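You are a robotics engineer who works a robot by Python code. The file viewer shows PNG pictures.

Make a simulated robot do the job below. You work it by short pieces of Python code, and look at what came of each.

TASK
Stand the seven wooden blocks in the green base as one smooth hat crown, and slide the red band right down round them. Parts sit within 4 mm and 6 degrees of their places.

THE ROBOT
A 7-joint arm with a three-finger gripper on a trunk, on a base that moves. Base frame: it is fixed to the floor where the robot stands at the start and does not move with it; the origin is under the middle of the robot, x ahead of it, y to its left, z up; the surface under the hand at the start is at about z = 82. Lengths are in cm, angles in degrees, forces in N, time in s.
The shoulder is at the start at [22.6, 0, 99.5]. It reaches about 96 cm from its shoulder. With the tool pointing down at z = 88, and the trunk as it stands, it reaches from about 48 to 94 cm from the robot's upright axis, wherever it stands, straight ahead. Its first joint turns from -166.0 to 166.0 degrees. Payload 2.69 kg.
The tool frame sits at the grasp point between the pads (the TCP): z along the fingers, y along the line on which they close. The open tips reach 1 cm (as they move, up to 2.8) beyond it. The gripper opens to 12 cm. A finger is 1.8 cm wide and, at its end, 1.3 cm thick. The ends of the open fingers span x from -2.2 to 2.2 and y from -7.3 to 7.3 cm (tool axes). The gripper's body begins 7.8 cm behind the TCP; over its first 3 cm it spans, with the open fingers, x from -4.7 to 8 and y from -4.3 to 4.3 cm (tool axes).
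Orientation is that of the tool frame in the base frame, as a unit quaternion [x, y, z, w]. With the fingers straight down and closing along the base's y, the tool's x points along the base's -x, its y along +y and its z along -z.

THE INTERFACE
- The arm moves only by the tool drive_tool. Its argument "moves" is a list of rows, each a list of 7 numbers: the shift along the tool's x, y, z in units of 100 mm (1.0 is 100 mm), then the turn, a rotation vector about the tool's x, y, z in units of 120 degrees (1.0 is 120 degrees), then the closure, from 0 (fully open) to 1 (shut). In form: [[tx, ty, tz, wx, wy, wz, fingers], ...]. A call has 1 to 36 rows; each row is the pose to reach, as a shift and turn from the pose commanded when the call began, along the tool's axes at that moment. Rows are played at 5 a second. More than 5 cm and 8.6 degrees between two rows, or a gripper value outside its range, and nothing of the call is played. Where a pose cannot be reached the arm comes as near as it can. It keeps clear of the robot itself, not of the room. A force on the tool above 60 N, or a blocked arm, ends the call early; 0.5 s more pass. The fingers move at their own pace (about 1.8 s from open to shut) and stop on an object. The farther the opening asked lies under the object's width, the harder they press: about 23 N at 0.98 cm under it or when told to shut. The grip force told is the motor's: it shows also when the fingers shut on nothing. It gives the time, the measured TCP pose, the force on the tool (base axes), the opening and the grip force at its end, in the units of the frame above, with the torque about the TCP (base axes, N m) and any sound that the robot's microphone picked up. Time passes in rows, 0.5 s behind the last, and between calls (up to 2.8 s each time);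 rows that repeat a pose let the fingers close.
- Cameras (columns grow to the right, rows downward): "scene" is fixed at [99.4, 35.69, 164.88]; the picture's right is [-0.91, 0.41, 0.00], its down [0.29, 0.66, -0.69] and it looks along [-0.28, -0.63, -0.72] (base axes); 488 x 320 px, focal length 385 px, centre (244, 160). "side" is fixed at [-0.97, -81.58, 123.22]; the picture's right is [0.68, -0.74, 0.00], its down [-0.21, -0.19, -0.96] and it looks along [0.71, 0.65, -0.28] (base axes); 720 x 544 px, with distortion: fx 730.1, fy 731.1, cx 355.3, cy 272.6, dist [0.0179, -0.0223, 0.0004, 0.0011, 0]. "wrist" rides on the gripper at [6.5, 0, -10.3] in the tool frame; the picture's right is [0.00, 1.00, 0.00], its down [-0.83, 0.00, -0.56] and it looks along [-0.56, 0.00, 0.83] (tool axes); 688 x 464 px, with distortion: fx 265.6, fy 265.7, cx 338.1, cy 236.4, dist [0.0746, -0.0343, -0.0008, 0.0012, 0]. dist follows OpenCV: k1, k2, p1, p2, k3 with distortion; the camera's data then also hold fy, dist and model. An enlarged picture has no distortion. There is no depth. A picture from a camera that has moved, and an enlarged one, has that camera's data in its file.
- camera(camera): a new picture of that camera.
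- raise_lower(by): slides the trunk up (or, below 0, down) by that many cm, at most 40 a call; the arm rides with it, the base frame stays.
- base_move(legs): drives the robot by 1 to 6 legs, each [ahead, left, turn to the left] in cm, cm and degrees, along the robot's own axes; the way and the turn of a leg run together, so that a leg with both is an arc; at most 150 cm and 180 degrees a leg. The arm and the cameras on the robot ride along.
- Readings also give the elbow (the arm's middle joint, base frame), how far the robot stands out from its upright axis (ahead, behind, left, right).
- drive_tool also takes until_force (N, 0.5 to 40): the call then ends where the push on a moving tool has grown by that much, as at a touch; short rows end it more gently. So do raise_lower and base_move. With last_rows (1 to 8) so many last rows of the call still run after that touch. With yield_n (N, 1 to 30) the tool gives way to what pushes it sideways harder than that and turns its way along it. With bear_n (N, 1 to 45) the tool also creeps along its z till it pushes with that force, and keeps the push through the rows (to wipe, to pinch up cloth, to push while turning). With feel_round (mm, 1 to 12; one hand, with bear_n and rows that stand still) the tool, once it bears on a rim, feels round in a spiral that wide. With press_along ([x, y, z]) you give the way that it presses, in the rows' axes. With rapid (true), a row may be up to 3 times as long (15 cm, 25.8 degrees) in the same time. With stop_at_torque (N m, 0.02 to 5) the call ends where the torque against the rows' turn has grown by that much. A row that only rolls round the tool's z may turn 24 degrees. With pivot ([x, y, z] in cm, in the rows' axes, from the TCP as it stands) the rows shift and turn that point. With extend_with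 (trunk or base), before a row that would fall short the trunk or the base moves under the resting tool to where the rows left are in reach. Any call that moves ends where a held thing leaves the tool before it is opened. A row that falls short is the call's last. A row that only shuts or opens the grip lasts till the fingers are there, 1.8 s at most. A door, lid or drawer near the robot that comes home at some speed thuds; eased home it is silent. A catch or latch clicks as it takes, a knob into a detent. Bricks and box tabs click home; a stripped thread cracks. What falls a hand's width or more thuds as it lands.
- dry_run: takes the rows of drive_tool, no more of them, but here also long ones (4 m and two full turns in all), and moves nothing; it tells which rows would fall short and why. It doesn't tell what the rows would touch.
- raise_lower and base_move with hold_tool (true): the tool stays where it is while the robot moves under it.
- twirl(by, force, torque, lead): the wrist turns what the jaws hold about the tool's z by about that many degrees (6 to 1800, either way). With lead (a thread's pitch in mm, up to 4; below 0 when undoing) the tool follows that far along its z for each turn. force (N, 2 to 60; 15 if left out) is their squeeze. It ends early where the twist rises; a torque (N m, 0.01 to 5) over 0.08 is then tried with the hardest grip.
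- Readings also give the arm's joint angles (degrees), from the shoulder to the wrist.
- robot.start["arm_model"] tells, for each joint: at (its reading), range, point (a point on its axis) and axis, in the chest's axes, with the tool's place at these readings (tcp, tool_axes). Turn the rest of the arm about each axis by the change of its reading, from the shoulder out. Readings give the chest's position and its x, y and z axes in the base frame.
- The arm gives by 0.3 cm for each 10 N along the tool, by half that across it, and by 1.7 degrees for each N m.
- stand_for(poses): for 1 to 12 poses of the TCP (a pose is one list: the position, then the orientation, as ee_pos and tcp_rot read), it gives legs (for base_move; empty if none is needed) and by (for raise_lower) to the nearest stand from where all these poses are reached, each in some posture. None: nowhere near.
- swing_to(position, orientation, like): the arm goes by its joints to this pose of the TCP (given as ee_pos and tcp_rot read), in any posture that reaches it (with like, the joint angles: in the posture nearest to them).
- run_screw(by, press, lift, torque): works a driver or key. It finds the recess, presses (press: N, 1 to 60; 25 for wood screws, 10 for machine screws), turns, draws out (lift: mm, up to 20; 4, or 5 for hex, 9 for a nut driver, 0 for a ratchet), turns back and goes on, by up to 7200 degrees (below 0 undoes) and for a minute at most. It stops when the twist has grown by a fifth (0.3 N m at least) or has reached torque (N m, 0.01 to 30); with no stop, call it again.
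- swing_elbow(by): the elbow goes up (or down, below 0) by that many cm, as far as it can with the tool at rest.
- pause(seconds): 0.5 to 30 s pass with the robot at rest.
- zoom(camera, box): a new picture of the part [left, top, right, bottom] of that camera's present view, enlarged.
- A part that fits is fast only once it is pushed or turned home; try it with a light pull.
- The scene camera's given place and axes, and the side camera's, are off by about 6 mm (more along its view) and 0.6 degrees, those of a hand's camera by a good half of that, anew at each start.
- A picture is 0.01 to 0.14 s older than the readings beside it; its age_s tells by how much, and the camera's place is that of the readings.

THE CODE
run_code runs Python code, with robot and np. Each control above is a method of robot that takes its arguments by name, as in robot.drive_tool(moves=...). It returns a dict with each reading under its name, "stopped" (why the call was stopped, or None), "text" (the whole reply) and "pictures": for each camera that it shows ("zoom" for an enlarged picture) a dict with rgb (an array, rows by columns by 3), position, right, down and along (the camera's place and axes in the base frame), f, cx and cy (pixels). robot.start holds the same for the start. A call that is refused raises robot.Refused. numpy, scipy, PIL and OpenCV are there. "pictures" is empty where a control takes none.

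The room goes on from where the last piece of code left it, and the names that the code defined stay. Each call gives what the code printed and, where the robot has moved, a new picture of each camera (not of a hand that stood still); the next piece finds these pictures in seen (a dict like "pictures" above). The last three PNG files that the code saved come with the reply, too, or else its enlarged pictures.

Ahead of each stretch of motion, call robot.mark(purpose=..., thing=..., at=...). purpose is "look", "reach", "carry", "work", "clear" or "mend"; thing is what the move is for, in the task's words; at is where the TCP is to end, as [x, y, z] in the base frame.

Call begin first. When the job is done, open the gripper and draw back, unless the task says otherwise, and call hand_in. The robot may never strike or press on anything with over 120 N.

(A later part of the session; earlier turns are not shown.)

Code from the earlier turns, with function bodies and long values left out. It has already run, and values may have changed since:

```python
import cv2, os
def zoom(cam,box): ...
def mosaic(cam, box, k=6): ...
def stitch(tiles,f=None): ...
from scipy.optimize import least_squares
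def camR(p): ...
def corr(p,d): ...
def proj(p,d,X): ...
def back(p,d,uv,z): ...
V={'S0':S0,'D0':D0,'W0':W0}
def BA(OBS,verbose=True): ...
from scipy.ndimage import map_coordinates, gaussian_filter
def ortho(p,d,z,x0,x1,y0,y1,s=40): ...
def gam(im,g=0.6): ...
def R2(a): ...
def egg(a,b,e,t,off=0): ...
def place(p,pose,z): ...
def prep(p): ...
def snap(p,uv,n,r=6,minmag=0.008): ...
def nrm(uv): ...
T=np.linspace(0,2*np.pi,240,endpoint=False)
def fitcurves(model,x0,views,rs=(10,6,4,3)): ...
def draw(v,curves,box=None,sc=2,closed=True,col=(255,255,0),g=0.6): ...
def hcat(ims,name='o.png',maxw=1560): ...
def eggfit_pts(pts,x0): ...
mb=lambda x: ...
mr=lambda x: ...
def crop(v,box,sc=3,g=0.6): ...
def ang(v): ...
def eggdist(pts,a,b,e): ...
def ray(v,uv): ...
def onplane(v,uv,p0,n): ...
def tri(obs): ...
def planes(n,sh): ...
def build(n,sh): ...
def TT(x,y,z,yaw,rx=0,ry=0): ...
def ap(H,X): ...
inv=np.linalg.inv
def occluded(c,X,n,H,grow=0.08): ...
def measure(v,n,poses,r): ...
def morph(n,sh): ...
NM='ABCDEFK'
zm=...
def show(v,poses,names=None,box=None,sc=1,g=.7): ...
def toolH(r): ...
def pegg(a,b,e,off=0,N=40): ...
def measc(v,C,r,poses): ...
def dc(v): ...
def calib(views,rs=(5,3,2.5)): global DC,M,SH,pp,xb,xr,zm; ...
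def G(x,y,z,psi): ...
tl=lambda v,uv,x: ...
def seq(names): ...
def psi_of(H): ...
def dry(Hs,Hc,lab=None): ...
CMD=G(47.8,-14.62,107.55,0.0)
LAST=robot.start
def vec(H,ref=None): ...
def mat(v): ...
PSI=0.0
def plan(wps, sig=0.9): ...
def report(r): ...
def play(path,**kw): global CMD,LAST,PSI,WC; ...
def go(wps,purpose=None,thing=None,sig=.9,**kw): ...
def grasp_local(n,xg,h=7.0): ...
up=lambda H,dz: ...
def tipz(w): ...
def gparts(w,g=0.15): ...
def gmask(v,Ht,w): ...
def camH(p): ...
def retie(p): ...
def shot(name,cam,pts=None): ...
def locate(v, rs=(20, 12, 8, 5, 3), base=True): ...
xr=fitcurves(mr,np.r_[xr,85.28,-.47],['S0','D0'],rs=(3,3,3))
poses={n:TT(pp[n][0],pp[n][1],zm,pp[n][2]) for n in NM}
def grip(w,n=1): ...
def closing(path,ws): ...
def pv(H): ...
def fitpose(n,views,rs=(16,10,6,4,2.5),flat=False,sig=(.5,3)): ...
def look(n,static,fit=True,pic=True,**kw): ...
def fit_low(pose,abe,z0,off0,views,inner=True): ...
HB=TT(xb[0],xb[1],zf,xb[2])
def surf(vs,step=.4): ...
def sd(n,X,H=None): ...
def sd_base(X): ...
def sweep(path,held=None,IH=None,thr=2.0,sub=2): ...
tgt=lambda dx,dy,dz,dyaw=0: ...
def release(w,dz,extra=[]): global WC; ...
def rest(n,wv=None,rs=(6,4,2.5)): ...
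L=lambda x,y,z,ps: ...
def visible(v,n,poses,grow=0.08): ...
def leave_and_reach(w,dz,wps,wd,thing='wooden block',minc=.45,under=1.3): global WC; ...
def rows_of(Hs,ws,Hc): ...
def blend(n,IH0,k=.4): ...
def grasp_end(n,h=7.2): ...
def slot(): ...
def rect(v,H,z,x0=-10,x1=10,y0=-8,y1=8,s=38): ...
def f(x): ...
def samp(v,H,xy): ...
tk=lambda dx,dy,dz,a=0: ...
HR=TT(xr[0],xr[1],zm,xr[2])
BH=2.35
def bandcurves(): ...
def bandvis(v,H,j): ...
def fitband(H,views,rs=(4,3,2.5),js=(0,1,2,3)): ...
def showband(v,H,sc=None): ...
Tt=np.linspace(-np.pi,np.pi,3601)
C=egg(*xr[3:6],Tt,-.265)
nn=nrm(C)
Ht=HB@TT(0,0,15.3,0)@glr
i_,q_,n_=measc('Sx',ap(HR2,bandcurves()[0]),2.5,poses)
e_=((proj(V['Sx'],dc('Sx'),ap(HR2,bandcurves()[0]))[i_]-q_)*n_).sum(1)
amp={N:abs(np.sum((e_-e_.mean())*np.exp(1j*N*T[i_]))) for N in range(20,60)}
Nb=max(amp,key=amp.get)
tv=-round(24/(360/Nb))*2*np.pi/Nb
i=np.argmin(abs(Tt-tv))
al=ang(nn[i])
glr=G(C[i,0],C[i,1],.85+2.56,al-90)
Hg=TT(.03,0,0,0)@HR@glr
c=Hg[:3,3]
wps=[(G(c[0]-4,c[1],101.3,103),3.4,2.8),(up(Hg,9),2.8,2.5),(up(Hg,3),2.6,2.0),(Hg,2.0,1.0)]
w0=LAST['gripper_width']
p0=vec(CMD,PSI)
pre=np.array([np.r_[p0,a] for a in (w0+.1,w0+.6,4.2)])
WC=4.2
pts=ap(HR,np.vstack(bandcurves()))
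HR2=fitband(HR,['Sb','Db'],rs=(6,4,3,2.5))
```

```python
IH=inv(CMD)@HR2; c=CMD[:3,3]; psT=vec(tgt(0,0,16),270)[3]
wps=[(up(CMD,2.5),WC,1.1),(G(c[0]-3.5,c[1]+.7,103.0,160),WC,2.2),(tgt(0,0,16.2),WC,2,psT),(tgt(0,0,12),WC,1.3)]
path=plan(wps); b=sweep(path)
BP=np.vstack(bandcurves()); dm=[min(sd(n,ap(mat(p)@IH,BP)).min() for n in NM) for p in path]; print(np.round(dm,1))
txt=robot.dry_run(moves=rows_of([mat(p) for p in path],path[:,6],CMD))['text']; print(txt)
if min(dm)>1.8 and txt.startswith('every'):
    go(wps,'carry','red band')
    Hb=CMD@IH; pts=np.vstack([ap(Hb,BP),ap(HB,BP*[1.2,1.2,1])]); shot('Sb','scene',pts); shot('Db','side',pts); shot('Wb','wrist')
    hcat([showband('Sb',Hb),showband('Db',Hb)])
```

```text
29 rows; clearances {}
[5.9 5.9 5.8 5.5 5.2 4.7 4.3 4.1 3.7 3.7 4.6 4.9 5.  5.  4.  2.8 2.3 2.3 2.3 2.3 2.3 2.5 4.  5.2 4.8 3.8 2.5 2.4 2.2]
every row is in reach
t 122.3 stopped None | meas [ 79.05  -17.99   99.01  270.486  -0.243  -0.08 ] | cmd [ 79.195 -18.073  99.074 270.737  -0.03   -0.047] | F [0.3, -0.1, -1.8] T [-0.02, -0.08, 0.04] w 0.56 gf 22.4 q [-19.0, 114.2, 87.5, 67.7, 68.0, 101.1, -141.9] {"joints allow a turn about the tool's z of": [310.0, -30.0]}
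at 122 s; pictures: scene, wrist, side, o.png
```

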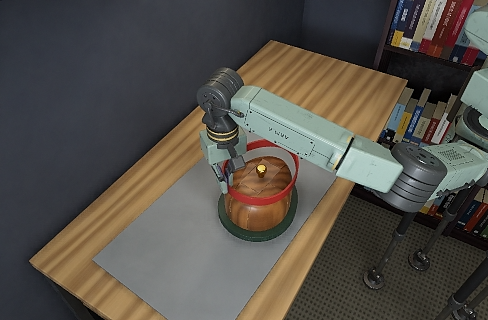

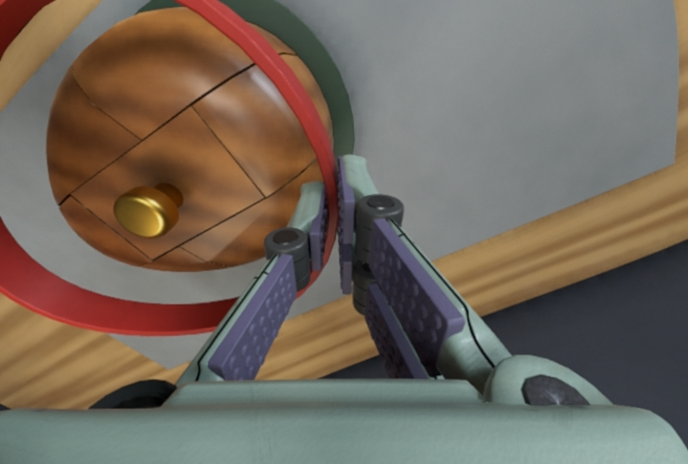

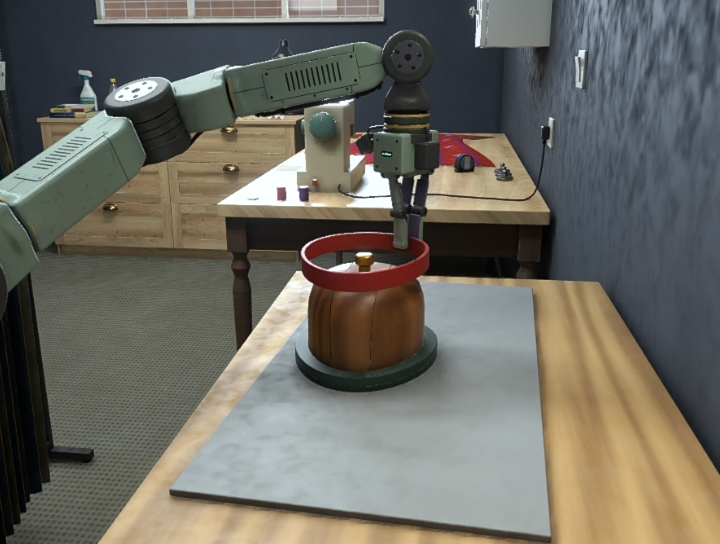

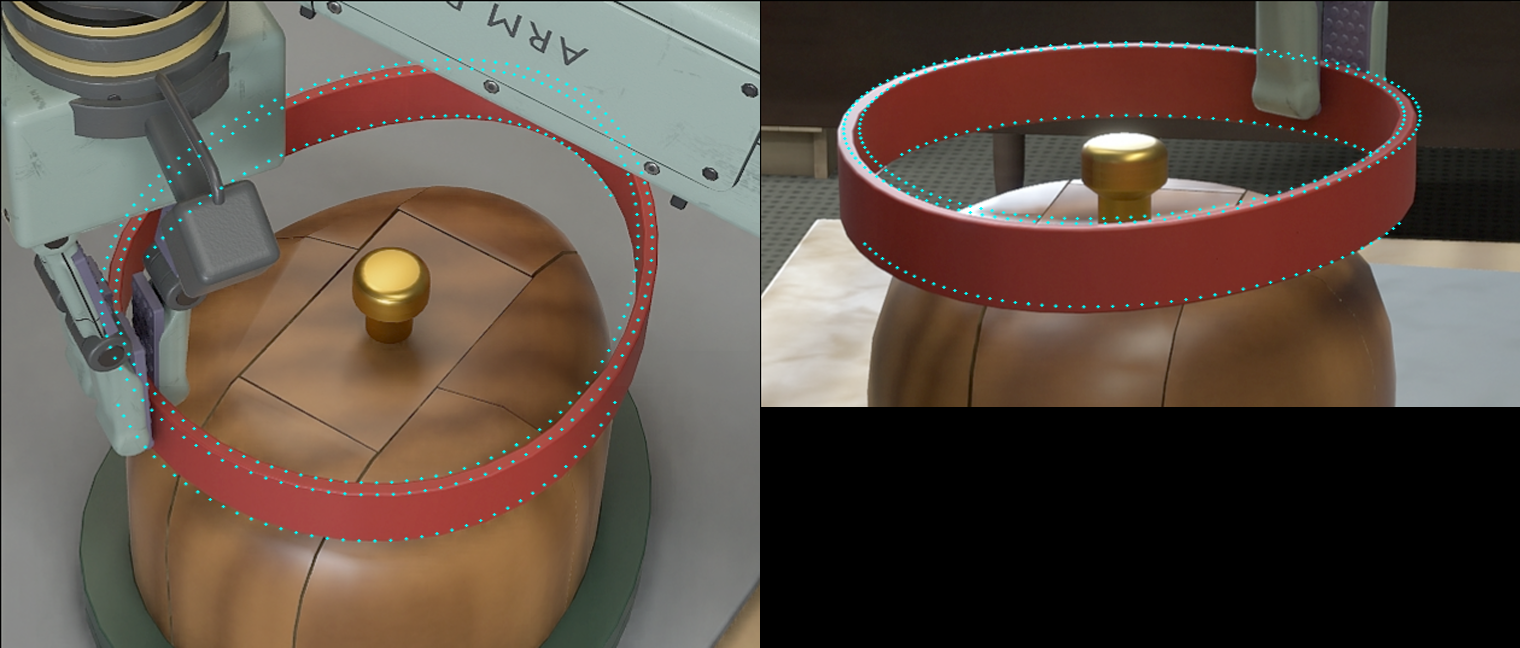

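```python
Hb=fitband(CMD@IH,['Sb','Db'],rs=(12,8,5),js=(2,3)); Hb=fitband(Hb,['Sb','Db'],rs=(4,3,2.5,2.5)); print(pv(inv(HB)@Hb))
IH=inv(CMD)@Hb
for z in (9.4,9.2,9.0,8.8,8.6):
    H=tgt(0,0,z); out=[]
    for w in (.56,1.0,1.4):
        y=-(w/2+1.3); X=ap(H,[[x,y,tipz(w)] for x in (-.9,0,.9)]); out.append(round(min(sd(n,X).min() for n in 'BF'),2))
    print(z,out)
uv=proj(V['Db'],dc('Db'),ap(CMD,[[-.9,-1.58,tipz(.56)],[.9,-1.58,tipz(.56)],[.9,-.28,tipz(.56)],[-.9,-.28,tipz(.56)]]))
im=draw('Db',[ap(CMD,[[-.9,-1.58,tipz(.56)],[.9,-1.58,tipz(.56)],[.9,-.28,tipz(.56)],[-.9,-.28,tipz(.56)]])],sc=4)
hcat([showband('Sb',Hb),showband('Db',Hb),im])
```

```text
band change [-0.112  0.128 -0.095 -0.439 -0.407 -0.423] res 0.22832407764725715 0.44966267074643007 316
band change [ 0.019  0.013  0.018 -0.105 -0.008 -0.045] res 0.262358820115764 0.7467722925401599 944
[-0.093  0.141 11.923 -0.544 -0.414 -0.468]
9.4 [np.float64(0.44), np.float64(0.25), np.float64(0.07)]
9.2 [np.float64(0.31), np.float64(0.11), np.float64(-0.07)]
9.0 [np.float64(0.17), np.float64(-0.03), np.float64(-0.21)]
8.8 [np.float64(0.03), np.float64(-0.17), np.float64(-0.34)]
8.6 [np.float64(-0.11), np.float64(-0.31), np.float64(-0.44)]
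at 122 s; pictures: o.png
```

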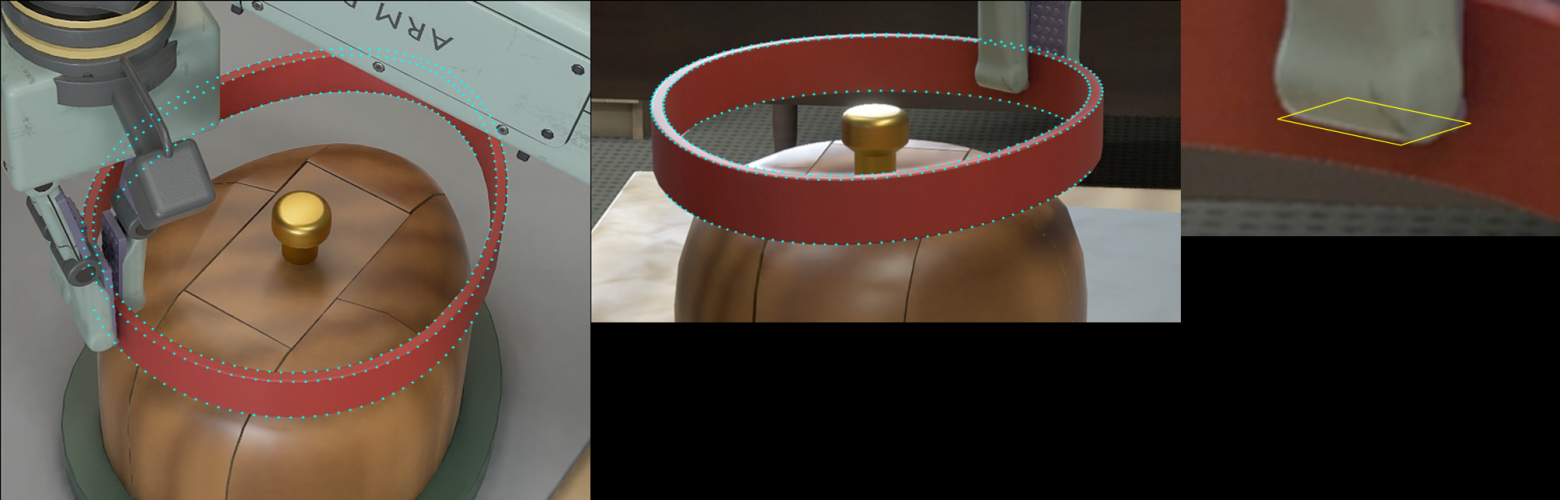

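```python
H=tgt(0,0,9.35)@TT(0,0,2.5,0)@TT(0,0,0,0,1.3,0)@TT(0,0,-2.5,0)
cb=ap(inv(HB)@H@IH,[0,0,1.17]); H=HB@TT(-cb[0],-cb[1]+.01,0,0)@inv(HB)@H
go([(H,WC,.7)],'carry','red band')
Hb=CMD@IH; pts=np.vstack([ap(Hb,BP),ap(HB,BP*[1.2,1.2,1])]); shot('Sb','scene',pts); shot('Db','side',pts)
Hb=fitband(Hb,['Sb','Db'],rs=(5,3,2.5)); e=pv(inv(HB)@Hb); print(e)
if np.hypot(e[0],e[1])<.15 and abs(e[3])<.6:
    robot.mark(purpose='work',thing='red band',at=[round(float(a),1) for a in CMD[:3,3]])
    r=grip(1.4); print(r['text'])
    shot('Sb','scene',pts); shot('Db','side',pts)
hcat([gam(V['Sb']['rgb'],.8),gam(V['Db']['rgb'],.8)])
```

```text
t 123.8 stopped None | meas [ 79.28  -18.16   96.37  270.972  -1.78    0.339] | cmd [ 79.418 -18.051  96.395 271.282  -1.94    0.088] | F [0.2, 0.3, -1.3] T [0.0, -0.07, 0.0] w 0.56 gf 22.0 q [-18.6, 112.1, 89.1, 68.0, 68.4, 100.2, -142.4] {"joints allow a turn about the tool's z of": [310.0, -30.0]}
band change [ 0.028 -0.041 -0.017 -0.254  0.026 -0.405] res 0.26404576944394686 0.7371808324331537 867
[ 0.005 -0.018  9.558 -0.254  0.652  0.734]
t 124.4 stopped None | meas [ 79.29  -18.14   96.37  271.459  -1.7     0.103] | cmd [ 79.418 -18.051  96.395 271.282  -1.94    0.088] | F [-0.2, -1.2, 0.1] T [0.0, -0.02, 0.02] w 1.39 gf 0.1 q [-18.6, 112.2, 89.1, 68.0, 68.4, 100.1, -142.9] {'mean force': [-0.2, 0.28, -0.91], "joints allow a turn about the tool's z of": [310.0, -30.0]}
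time: 124.4
ee_pos: [79.29, -18.14, 96.37]
tcp_rot: [0.698, 0.716, -0.01, -0.011]
ft_force: [-0.2, -1.2, 0.1]
mean force: [-0.2, 0.28, -0.91]
wrist_torque: [0.0, -0.02, 0.02]
gripper_width: 1.39
gripper_force: 0.1
joint angles: [-18.6, 112.2, 89.1, 68.0, 68.4, 100.1, -142.9]
elbow: [55.36, 7.14, 112.97]
joints allow a turn about the tool's z of: [310.0, -30.0]
trunk travel left (down, up): [-57.2, 4.1]
robot x, y, heading: [0.46, 0.24, -0.0]
stands out: [85.3, 30.6, 30.6, 30.6]
chest position: [12.63, -0.02, 99.44]
chest axes: [[1.0, 0.0, 0.0], [0.0, 1.0, 0.0], [0.0, 0.0, 1.0]]
at 124 s; pictures: scene, wrist, side, o.png
```

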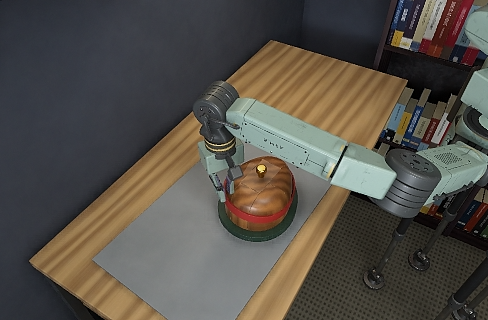

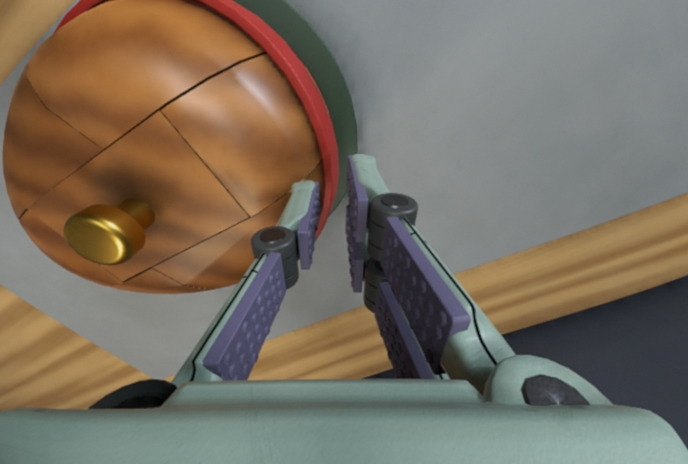

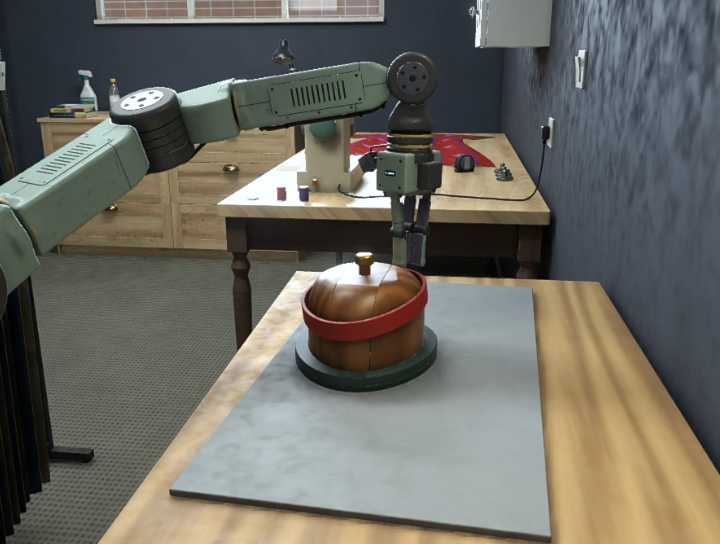

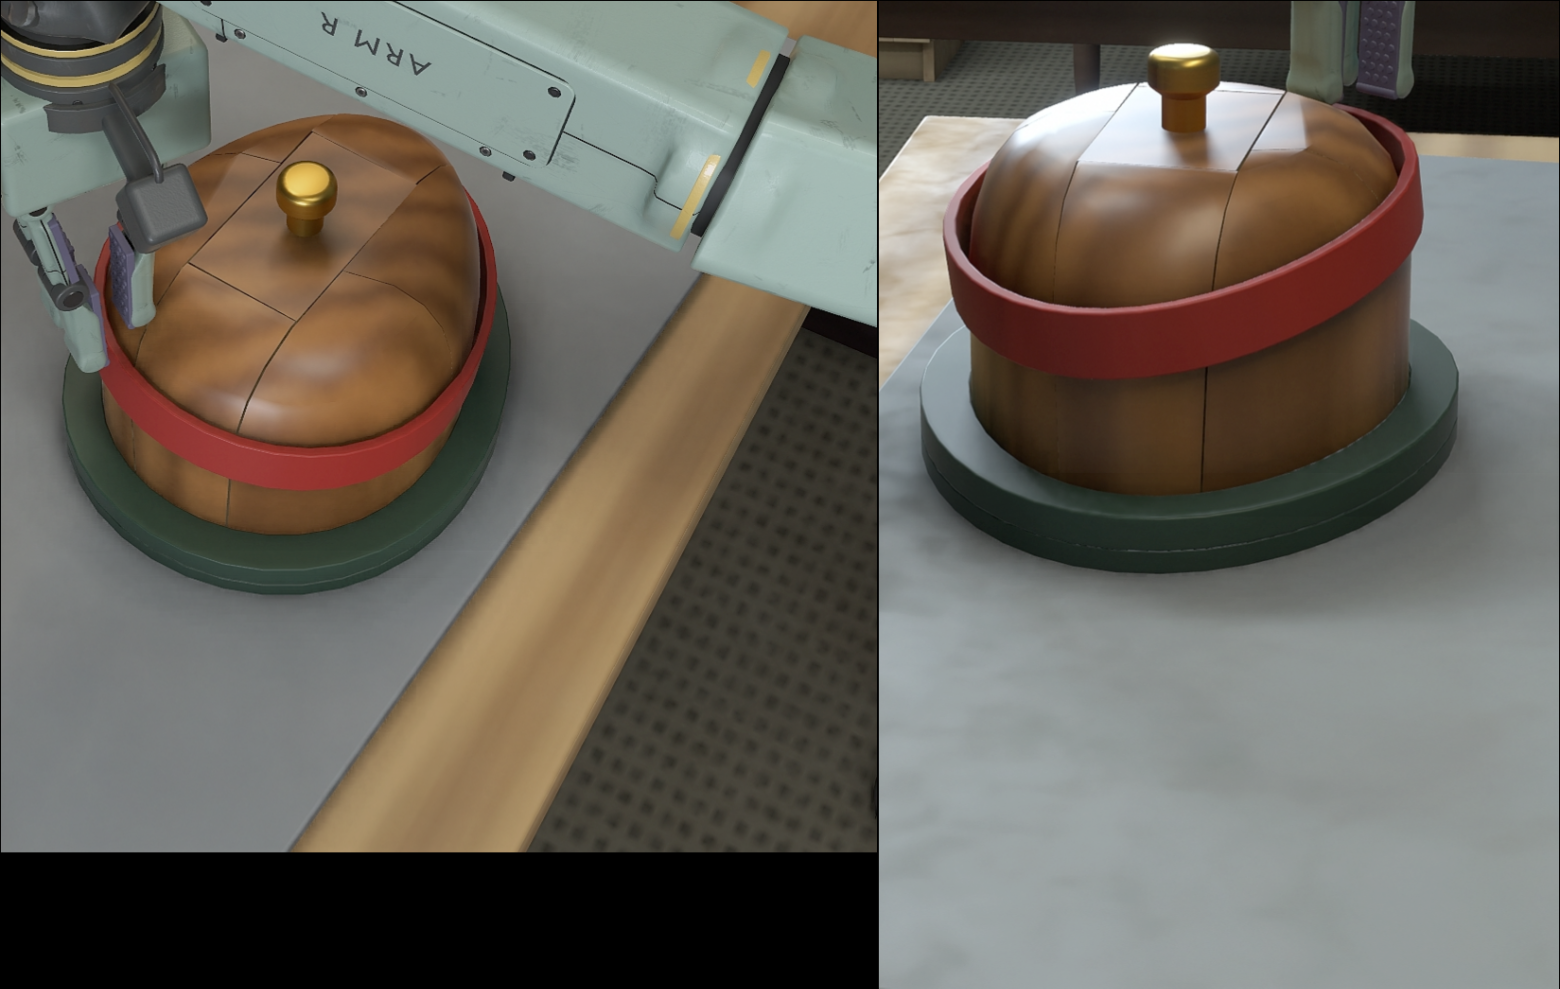

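```python
def redmask(p):
    a=p['rgb'].astype(float); return gaussian_filter(((a[...,0]>1.75*a[...,1])&(a[...,2]>.78*a[...,1])&(a[...,0]>25)).astype(float),1)
def findband(H,views):
    # coarse: match the outer wall to the red pixels; then edges
    o=egg(*xr[3:6],T); n=nrm(o); ms={v:redmask(V[v]) for v in views}
    for sg in (14,7,3):
        gs={v:gaussian_filter(m,sg) for v,m in ms.items()}
        def f(x):
            out=[]
            for v in views:
                ok=bandvis(v,H,2)
                for z,t_ in ((-.5,0),(.4,1),(1.2,1),(2,1),(3.1,0)):
                    uv=proj(V[v],dc(v),ap(H@TT(*x),np.c_[o[ok],np.full(ok.sum(),z)])); out.append(map_coordinates(gs[v],[uv[:,1],uv[:,0]],order=1)-t_)
            c=pv(inv(HB)@H@TT(*x)@TT(0,0,1.17,0)); return np.r_[np.concatenate(out),c[:2]*10,c[3]*2]
        H=H@TT(*least_squares(f,np.zeros(6),diff_step=None).x)
    H=fitband(H,views,rs=(7,5),js=(2,)); H=fitband(H,views,rs=(4,3,2.5),js=(0,1,2))
    top=ap(inv(HB)@H,bandcurves()[0]); i=top[:,2].argmax(); print('band',pv(inv(HB)@H),'highest top',top[i],'t',np.degrees(T[i]),'normal',ang(n[i]),'lowest top',top[:,2].min()); return H
Hb=findband(HB@TT(0,0,6,0,-3,-6),['Sb','Db'])
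hcat([showband('Sb',Hb),showband('Db',Hb)])
print(ap(inv(HB)@CMD,[[0,-.7,2.7],[0,-2,2.7],[0,.7,2.7]]))
```

```text
band change [ 0.28   0.386 -0.161 -0.295  3.297 -1.468] res 0.24362038000899255 0.4710865651024915 132
band change [-0.032 -0.077  0.016  0.038 -0.673  0.14 ] res 0.481372066611766 0.9761852981349886 557
band [ 0.375  0.269  5.918  0.379 -5.964 -3.47 ] highest top [ 6.535 -6.645  9.385] t 307.5 normal -59.54597119266935 lowest top 7.233546732129497
[[ 8.434 -3.814 10.051]
 [ 7.298 -3.184 10.095]
 [ 9.658 -4.493 10.003]]
at 124 s; pictures: o.png
```

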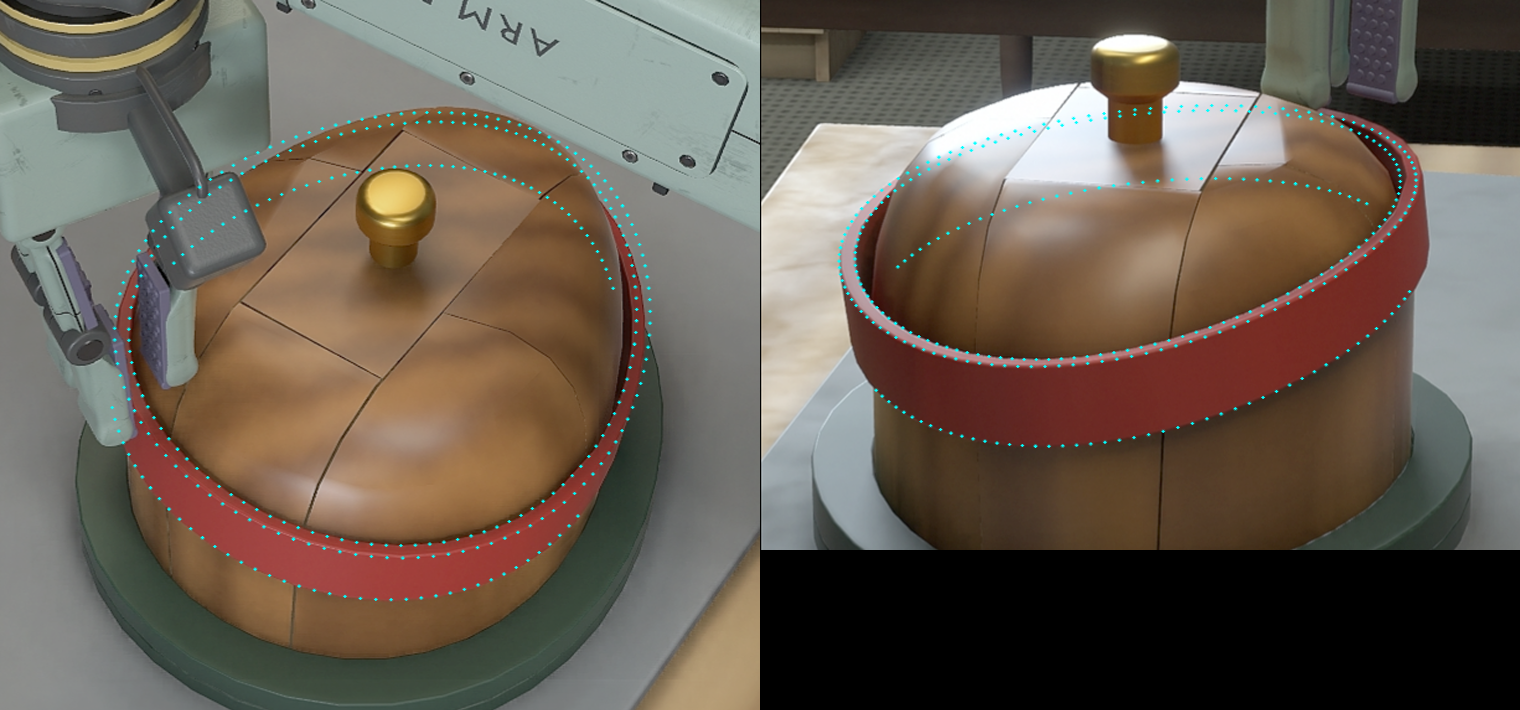

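```python
import io,contextlib
def score(H,views):
    Cs=bandcurves(); e=[]
    for v in views:
        for j in (0,1,2):
            i,q,n=measc(v,ap(H,Cs[j]),3,poses); ok=bandvis(v,H,j)[i]; e.append(((proj(V[v],dc(v),ap(H,Cs[j]))[i]-q)*n).sum(1)[ok])
    return np.exp(-np.concatenate(e)**2/.8).sum()
def findband(guesses,views):
    best=[]
    for H in guesses:
        with contextlib.redirect_stdout(io.StringIO()): H=fitband(H,views,rs=(8,),js=(2,)) if False else H; H=fitband(H,views,rs=(6,5,4,4,3,2.5),js=(0,1,2))
        best.append((score(H,views),H))
    best.sort(key=lambda a:-a[0]); print([round(b[0]) for b in best]); H=best[0][1]; n=nrm(egg(*xr[3:6],T))
    top=ap(inv(HB)@H,bandcurves()[0]); i=top[:,2].argmax(); print('band',pv(inv(HB)@H),'highest top',top[i],'t',np.degrees(T[i]),'normal',ang(n[i]),'lowest top',top[:,2].min()); return H
Hb=findband([HB@TT(.1,.1,z,a,rx,ry) for z in (6,) for a in (-1,1) for rx in (-5.5,-7) for ry in (-3.5,-4.5)],['Sb','Db'])
hcat([showband('Sb',Hb),showband('Db',Hb)])
for j in (1,3):
    X=ap(Hb,bandcurves()[j][::10]); print(np.round(np.min([sd(n,X) for n in 'ABCDEF'],0),2))
print(np.round(ap(inv(HB)@Hb,bandcurves()[0][::10])[:,2],1))
```

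```text
[361, 361, 361, 360, 360, 360, 278, 276]
band [ 0.111  0.139  6.113 -1.125 -5.942 -4.059] highest top [ 6.48  -6.674  9.642] t 310.5 normal -56.07755424397468 lowest top 7.367585711928173
[0.81 0.8  0.77 0.69 0.64 0.56 0.55 0.55 0.54 0.54 0.54 0.46 0.38 0.27 0.22 0.24 0.27 0.31 0.38 0.47 0.58 0.65 0.69 0.77]
[ 0.3   0.34  0.27  0.22  0.2   0.14  0.13  0.13  0.11  0.1   0.1   0.03 -0.03 -0.1  -0.15 -0.13 -0.07 -0.02  0.01  0.07  0.12  0.15  0.22  0.29]
[9.2 8.9 8.6 8.3 8.  7.8 7.6 7.4 7.4 7.4 7.4 7.5 7.7 7.9 8.2 8.5 8.8 9.1 9.3 9.5 9.6 9.6 9.6 9.4]
at 124 s; pictures: o.png
```

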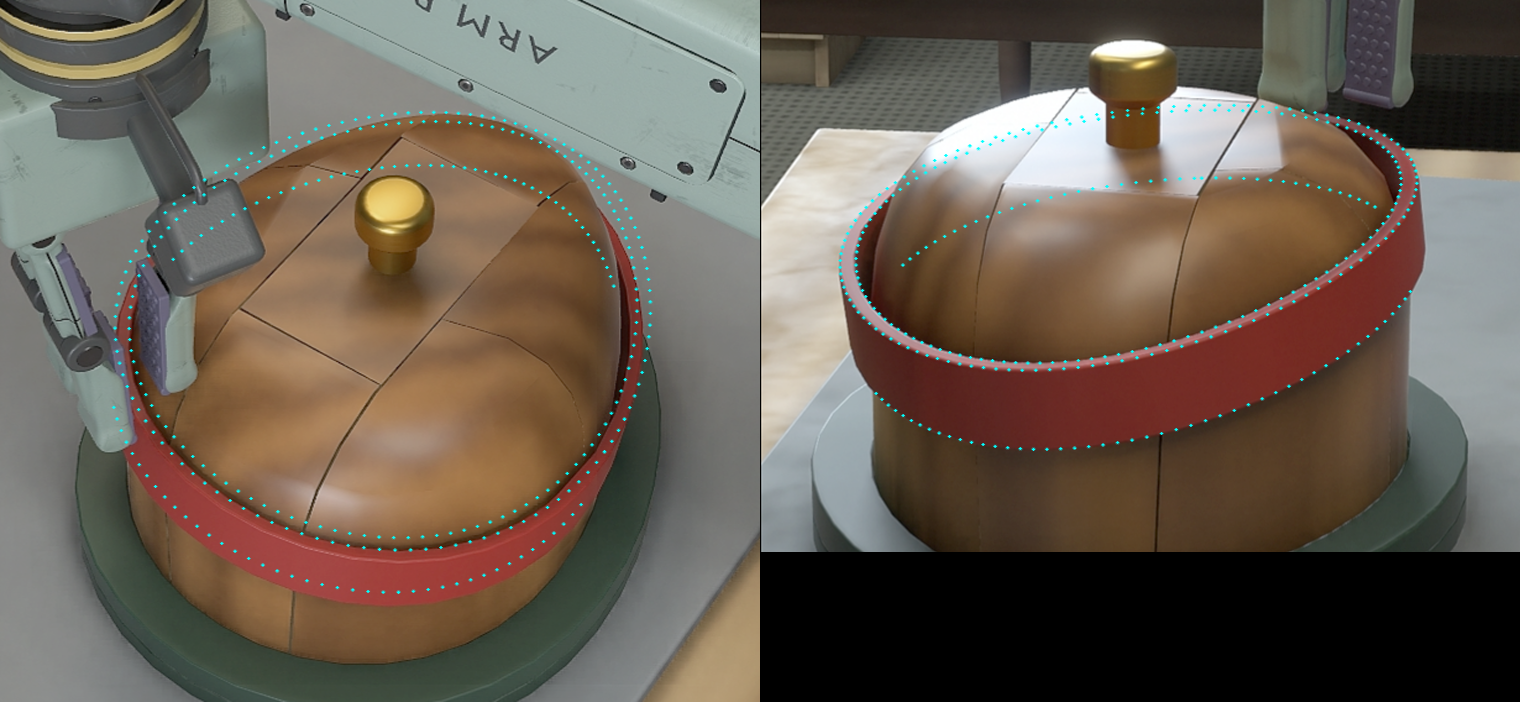

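```python
shot('Sb','scene',pts); shot('Db','side',pts); r=robot.camera(camera='side'); print(r['text'],r['taken'],r['pictures']['side']['age_s'])
hcat([gam(V['Sb']['rgb'],.8),gam(V['Db']['rgb'],.8)])
```

```text
taken  0.121
at 124 s; pictures: o.png
```

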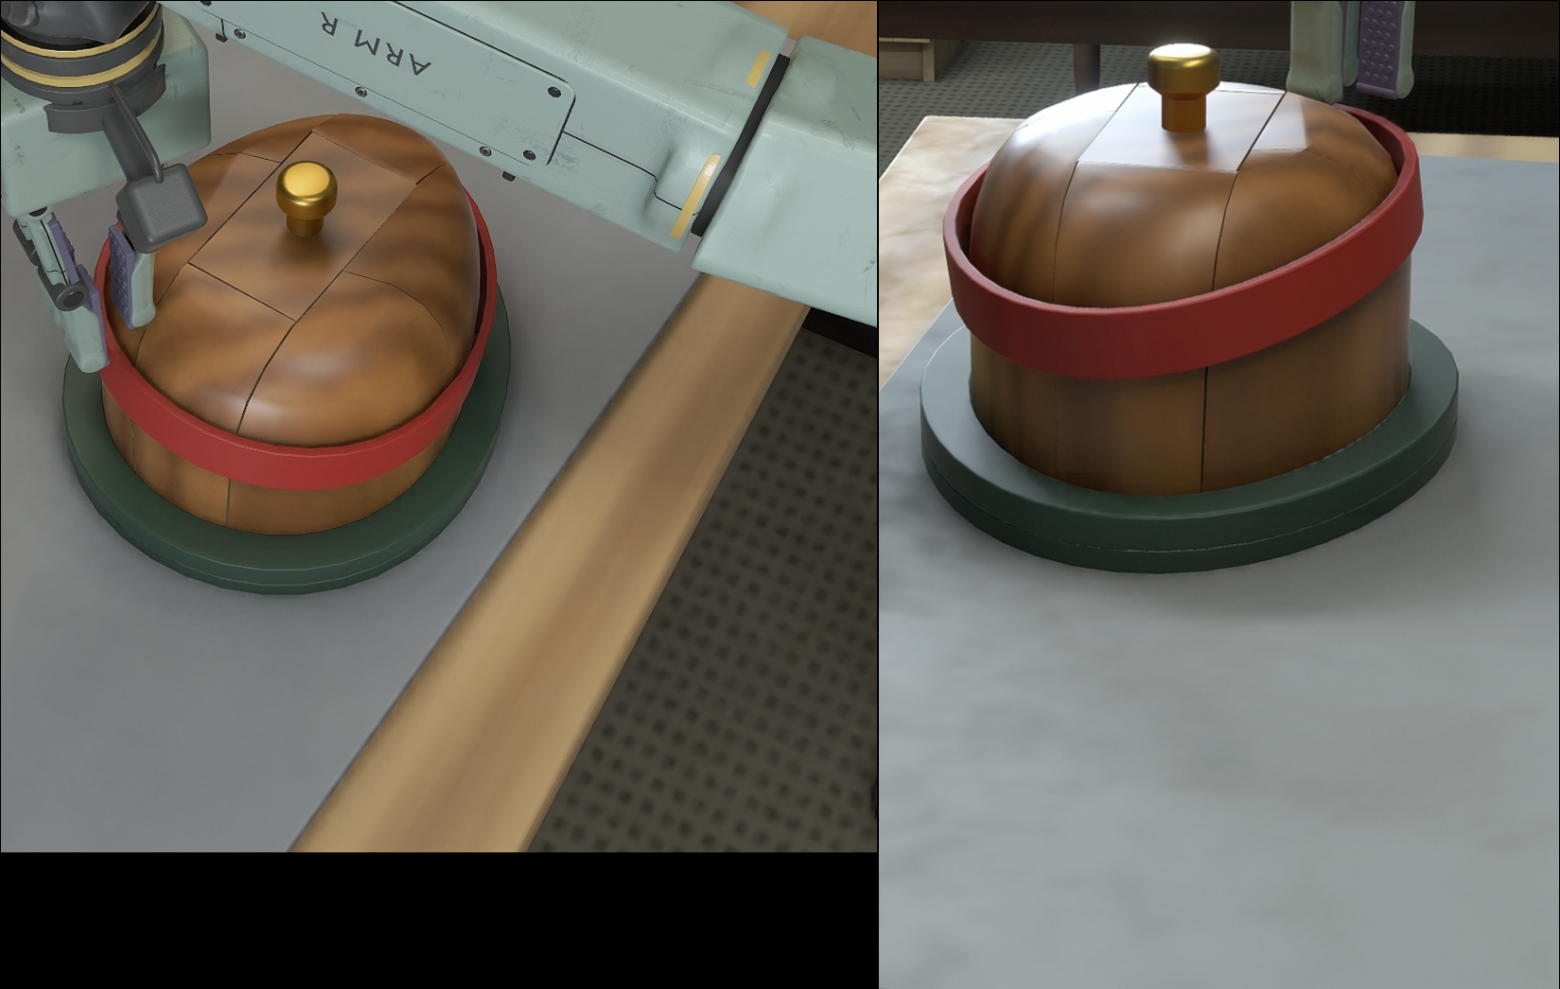

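```python
shot('Wb','wrist'); V['Wb']['static']='ABCDEFK'; locate('Wb',rs=(8,5,3))
def silfit(H,views):
    # region fit: red mask against the rendered band, crown hiding it
    o=egg(*xr[3:6],T); i=egg(*xr[3:6],T,xr[7]); ms={v:redmask(V[v]) for v in views}
    S=np.vstack([np.c_[o,np.full(len(o),z)] for z in (.1,.6,1.2,1.8,2.25)])
    for sg in (8,4,2,1):
        gs={v:gaussian_filter(m,sg) for v,m in ms.items()}; vis={}
        for v in views:
            R,c=corr(V[v],dc(v)); X=ap(H,S); uv=proj(V[v],dc(v),X); h,w=ms[v].shape; ok=(uv[:,0]>2)&(uv[:,1]>2)&(uv[:,0]<w-2)&(uv[:,1]<h-2)
            for n in NM: ok&=~occluded(c,X,n,poses[n],.15)
            ii=np.where(ok)[0]; ok[ii]=~V[v]['mask'][uv[ii,1].astype(int),uv[ii,0].astype(int)]; vis[v]=ok
        def f(x):
            out=[]
            for v in views:
                uv=proj(V[v],dc(v),ap(H@TT(*x),S[vis[v]])); out.append(map_coordinates(gs[v],[uv[:,1],uv[:,0]],order=1)-1)
            return np.concatenate(out+[x*.01])
        H=H@TT(*least_squares(f,np.zeros(6)).x)
    return H
for views in (['Sb'],['Db'],['Sb','Db','Wb']):
    H=silfit(HB@TT(.1,.1,5.9,0,-6,-5),views); print(views,pv(inv(HB)@H)); Hb=findband([H],views)
hcat([showband('Sb',Hb),showband('Db',Hb)])
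```

```text
Wb dd [-0.05   0.009  0.011  0.007  0.112 -0.198]
['Sb'] [-11.831  -5.93  -13.206 -23.598 -12.127  16.181]
[47]
band [-23.299  -9.788 -24.062  -5.39  -33.826  57.109] highest top [-25.612  -8.81  -13.943] t 194.99999999999997 normal -159.37794661753472 lowest top -32.468656368469276
['Db'] [ 44.463   5.459 -12.332 -15.095 -28.211   3.627]
[0]
band [ 44.463   5.459 -12.332 -15.095 -28.211   3.627] highest top [42.847 -0.611 -6.289] t 268.5 normal -97.7577812133989 lowest top -14.418680634582444
['Sb', 'Db', 'Wb'] [-0.207 -0.173  5.949  6.224 -9.541 -0.849]
[281]
band [-0.148 -0.204  5.849  4.692 -9.285 -1.053] highest top [ 3.111 -7.903  9.578] t 285.0 normal -83.42245548199628 lowest top 6.809086064403841
at 124 s; pictures: o.png
```

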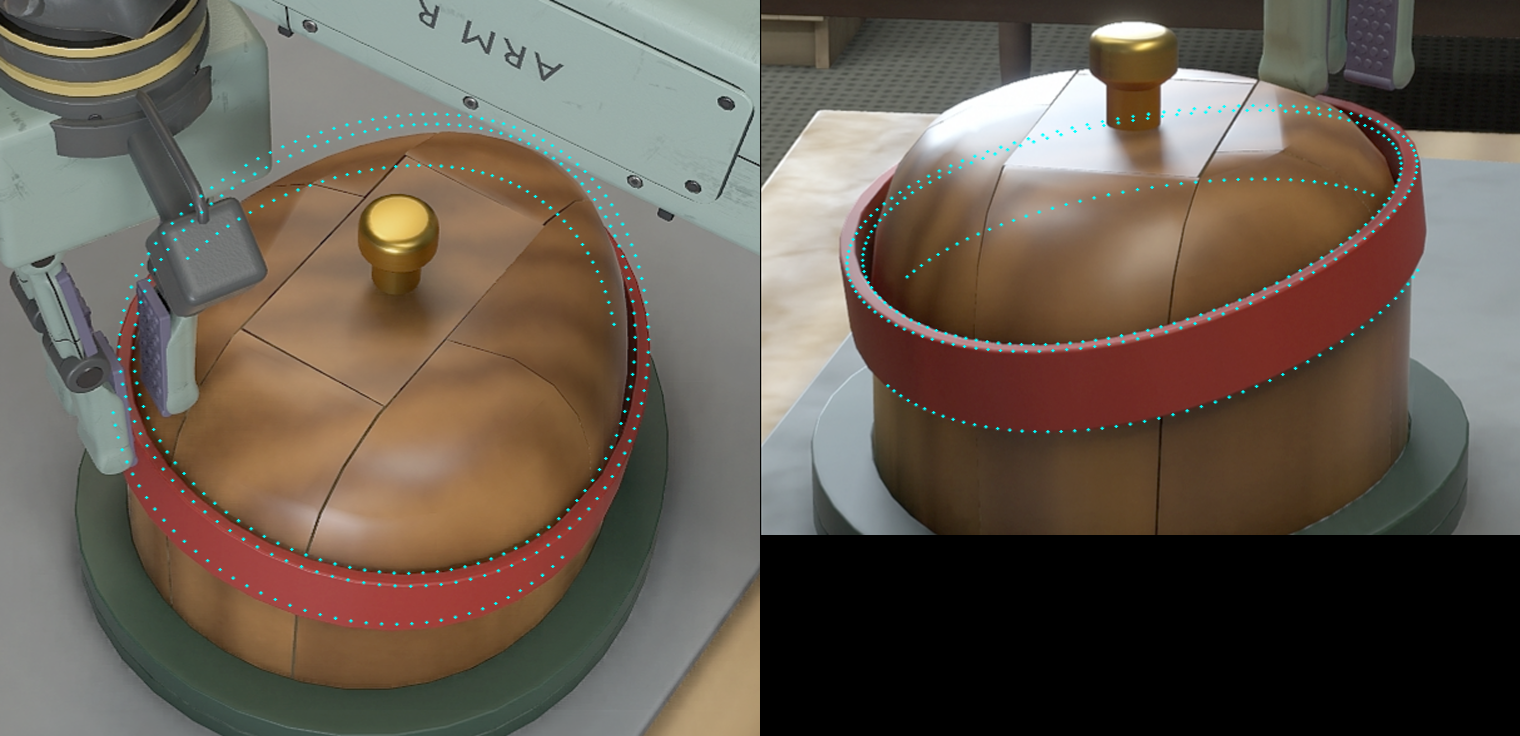

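```python
r=robot.pause(seconds=0.6); LAST=r; report(r)
shot('Sb','scene',pts); shot('Db','side',pts)
hcat([gam(V['Sb']['rgb'],.8),gam(V['Db']['rgb'],.8)])
```

```text
t 125.0 stopped None | meas [ 79.28  -18.16   96.38  271.459  -1.7     0.103] | cmd [ 79.418 -18.051  96.395 271.282  -1.94    0.088] | F [-0.4, 0.2, 0.2] T [0.01, -0.01, 0.01] w 1.39 gf 0.1 q [-18.6, 112.2, 89.1, 68.0, 68.3, 100.1, -142.9] {'mean force': [0.14, -0.11, -0.24]}
at 125 s; pictures: scene, wrist, side, o.png
```

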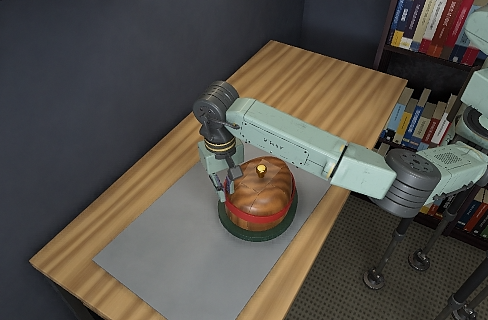

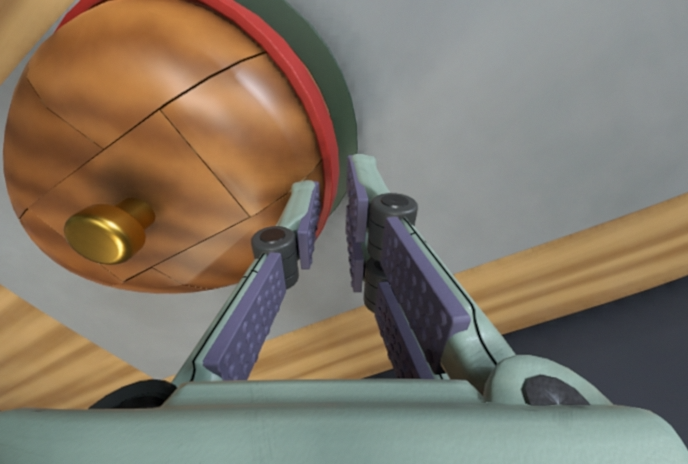

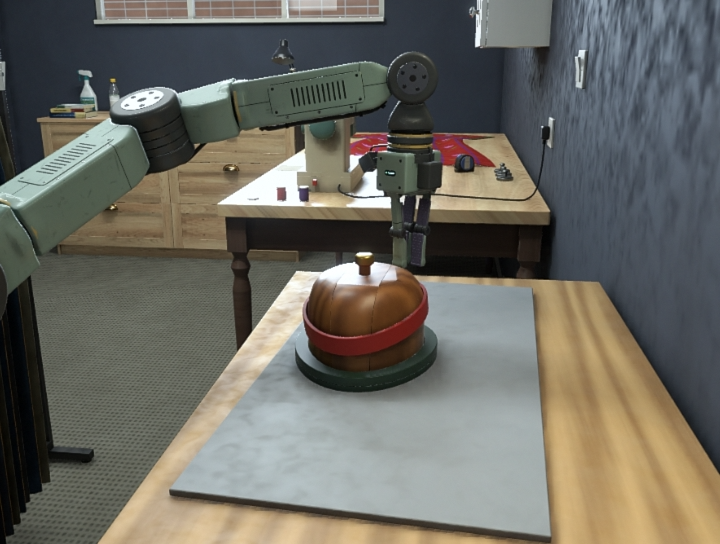

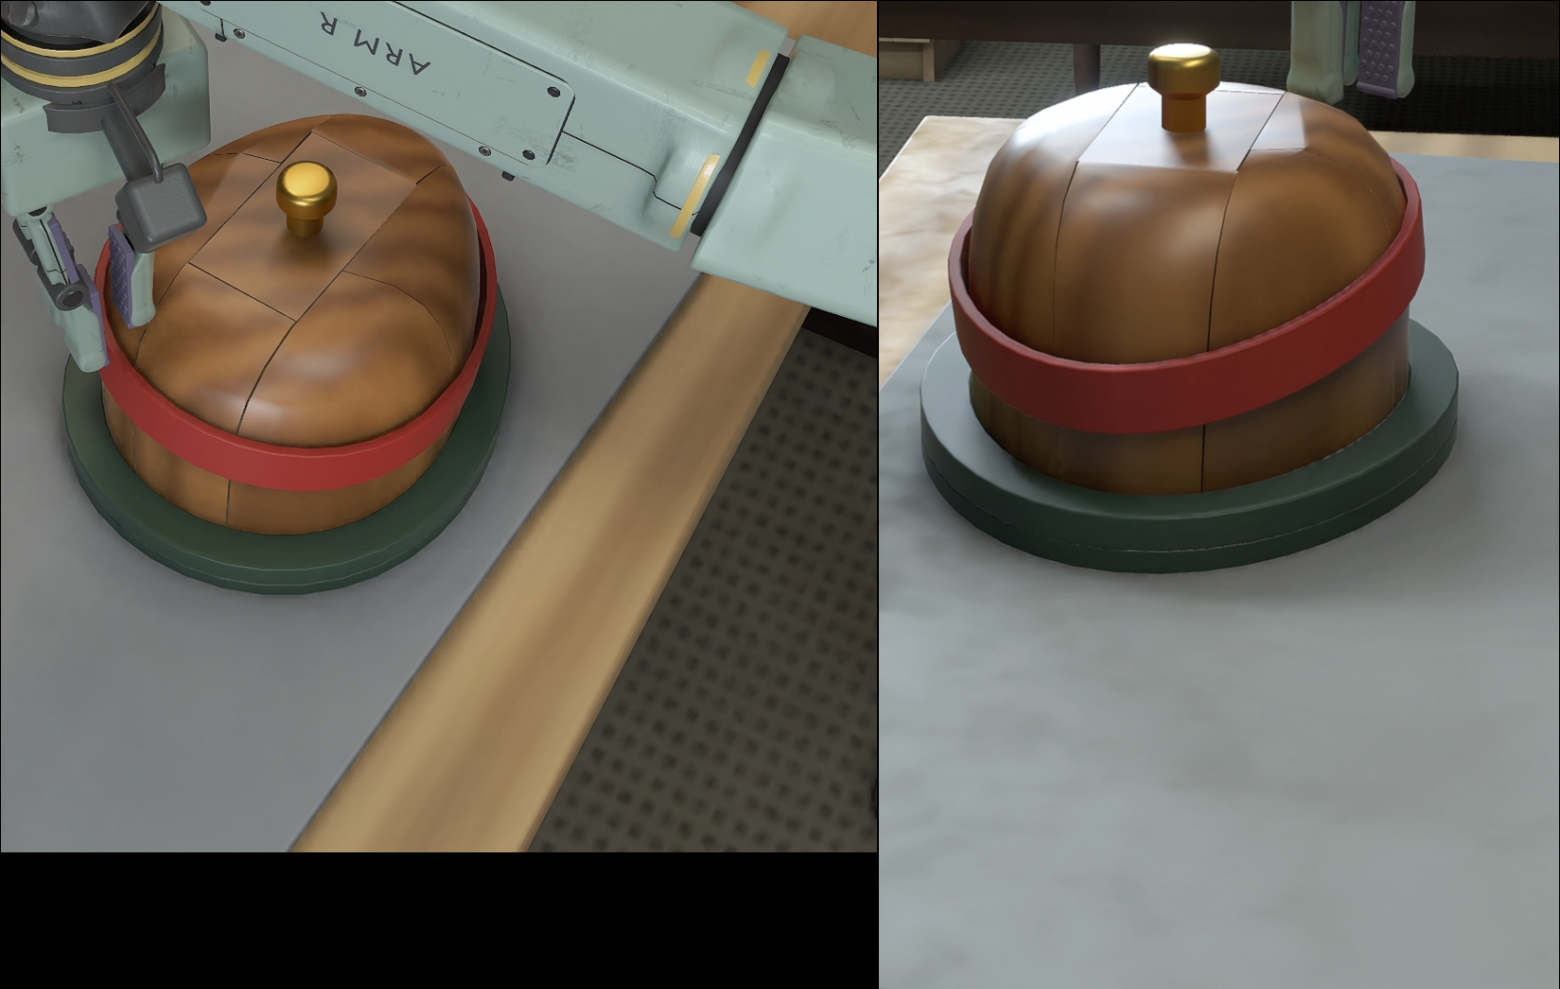

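```python
shot('Wb','wrist'); V['Wb']['static']='ABCDEFK'; locate('Wb',rs=(8,5,3))
views=['Sb','Db','Wb']; H=silfit(HB@TT(.1,.1,4.7,0,-5,-8),views); print(pv(inv(HB)@H)); Hb=findband([H,HB@TT(.1,.1,4.7,0,-5,-8)],views)
hcat([showband('Sb',Hb),showband('Db',Hb)]); hcat([showband('Wb',Hb,1.2)],'o2.png')
for j in (1,3):
    X=ap(Hb,bandcurves()[j][::10]); print(np.round(np.min([sd(n,X) for n in 'ABCDEF'],0),2))
print(np.round(ap(inv(HB)@Hb,bandcurves()[0][::10])[:,2],1))
```

```text
Wb dd [-0.05   0.028  0.015  0.005  0.073 -0.179]
[-0.066 -0.077  4.802  1.853 -6.207 -6.41 ]
[499, 498]
band [ 0.074  0.025  4.633 -0.633 -4.422 -6.55 ] highest top [ 8.625 -4.563  8.344] t 330.0 normal -33.222016160527275 lowest top 5.652996757766829
[0.23 0.24 0.22 0.23 0.27 0.28 0.26 0.28 0.28 0.28 0.3  0.26 0.21 0.12 0.07 0.07 0.07 0.06 0.06 0.09 0.11 0.13 0.18 0.23]
[ 0.11  0.17  0.13  0.12  0.11  0.07  0.04  0.04  0.02 -0.01  0.   -0.02 -0.06 -0.05 -0.03 -0.02  0.02  0.04  0.03  0.05  0.04  0.02  0.05  0.1 ]
[8.1 7.9 7.6 7.3 7.  6.6 6.3 6.1 5.9 5.7 5.7 5.7 5.8 6.  6.2 6.5 6.9 7.3 7.6 7.9 8.1 8.3 8.3 8.3]
at 125 s; pictures: o.png, o2.png
```

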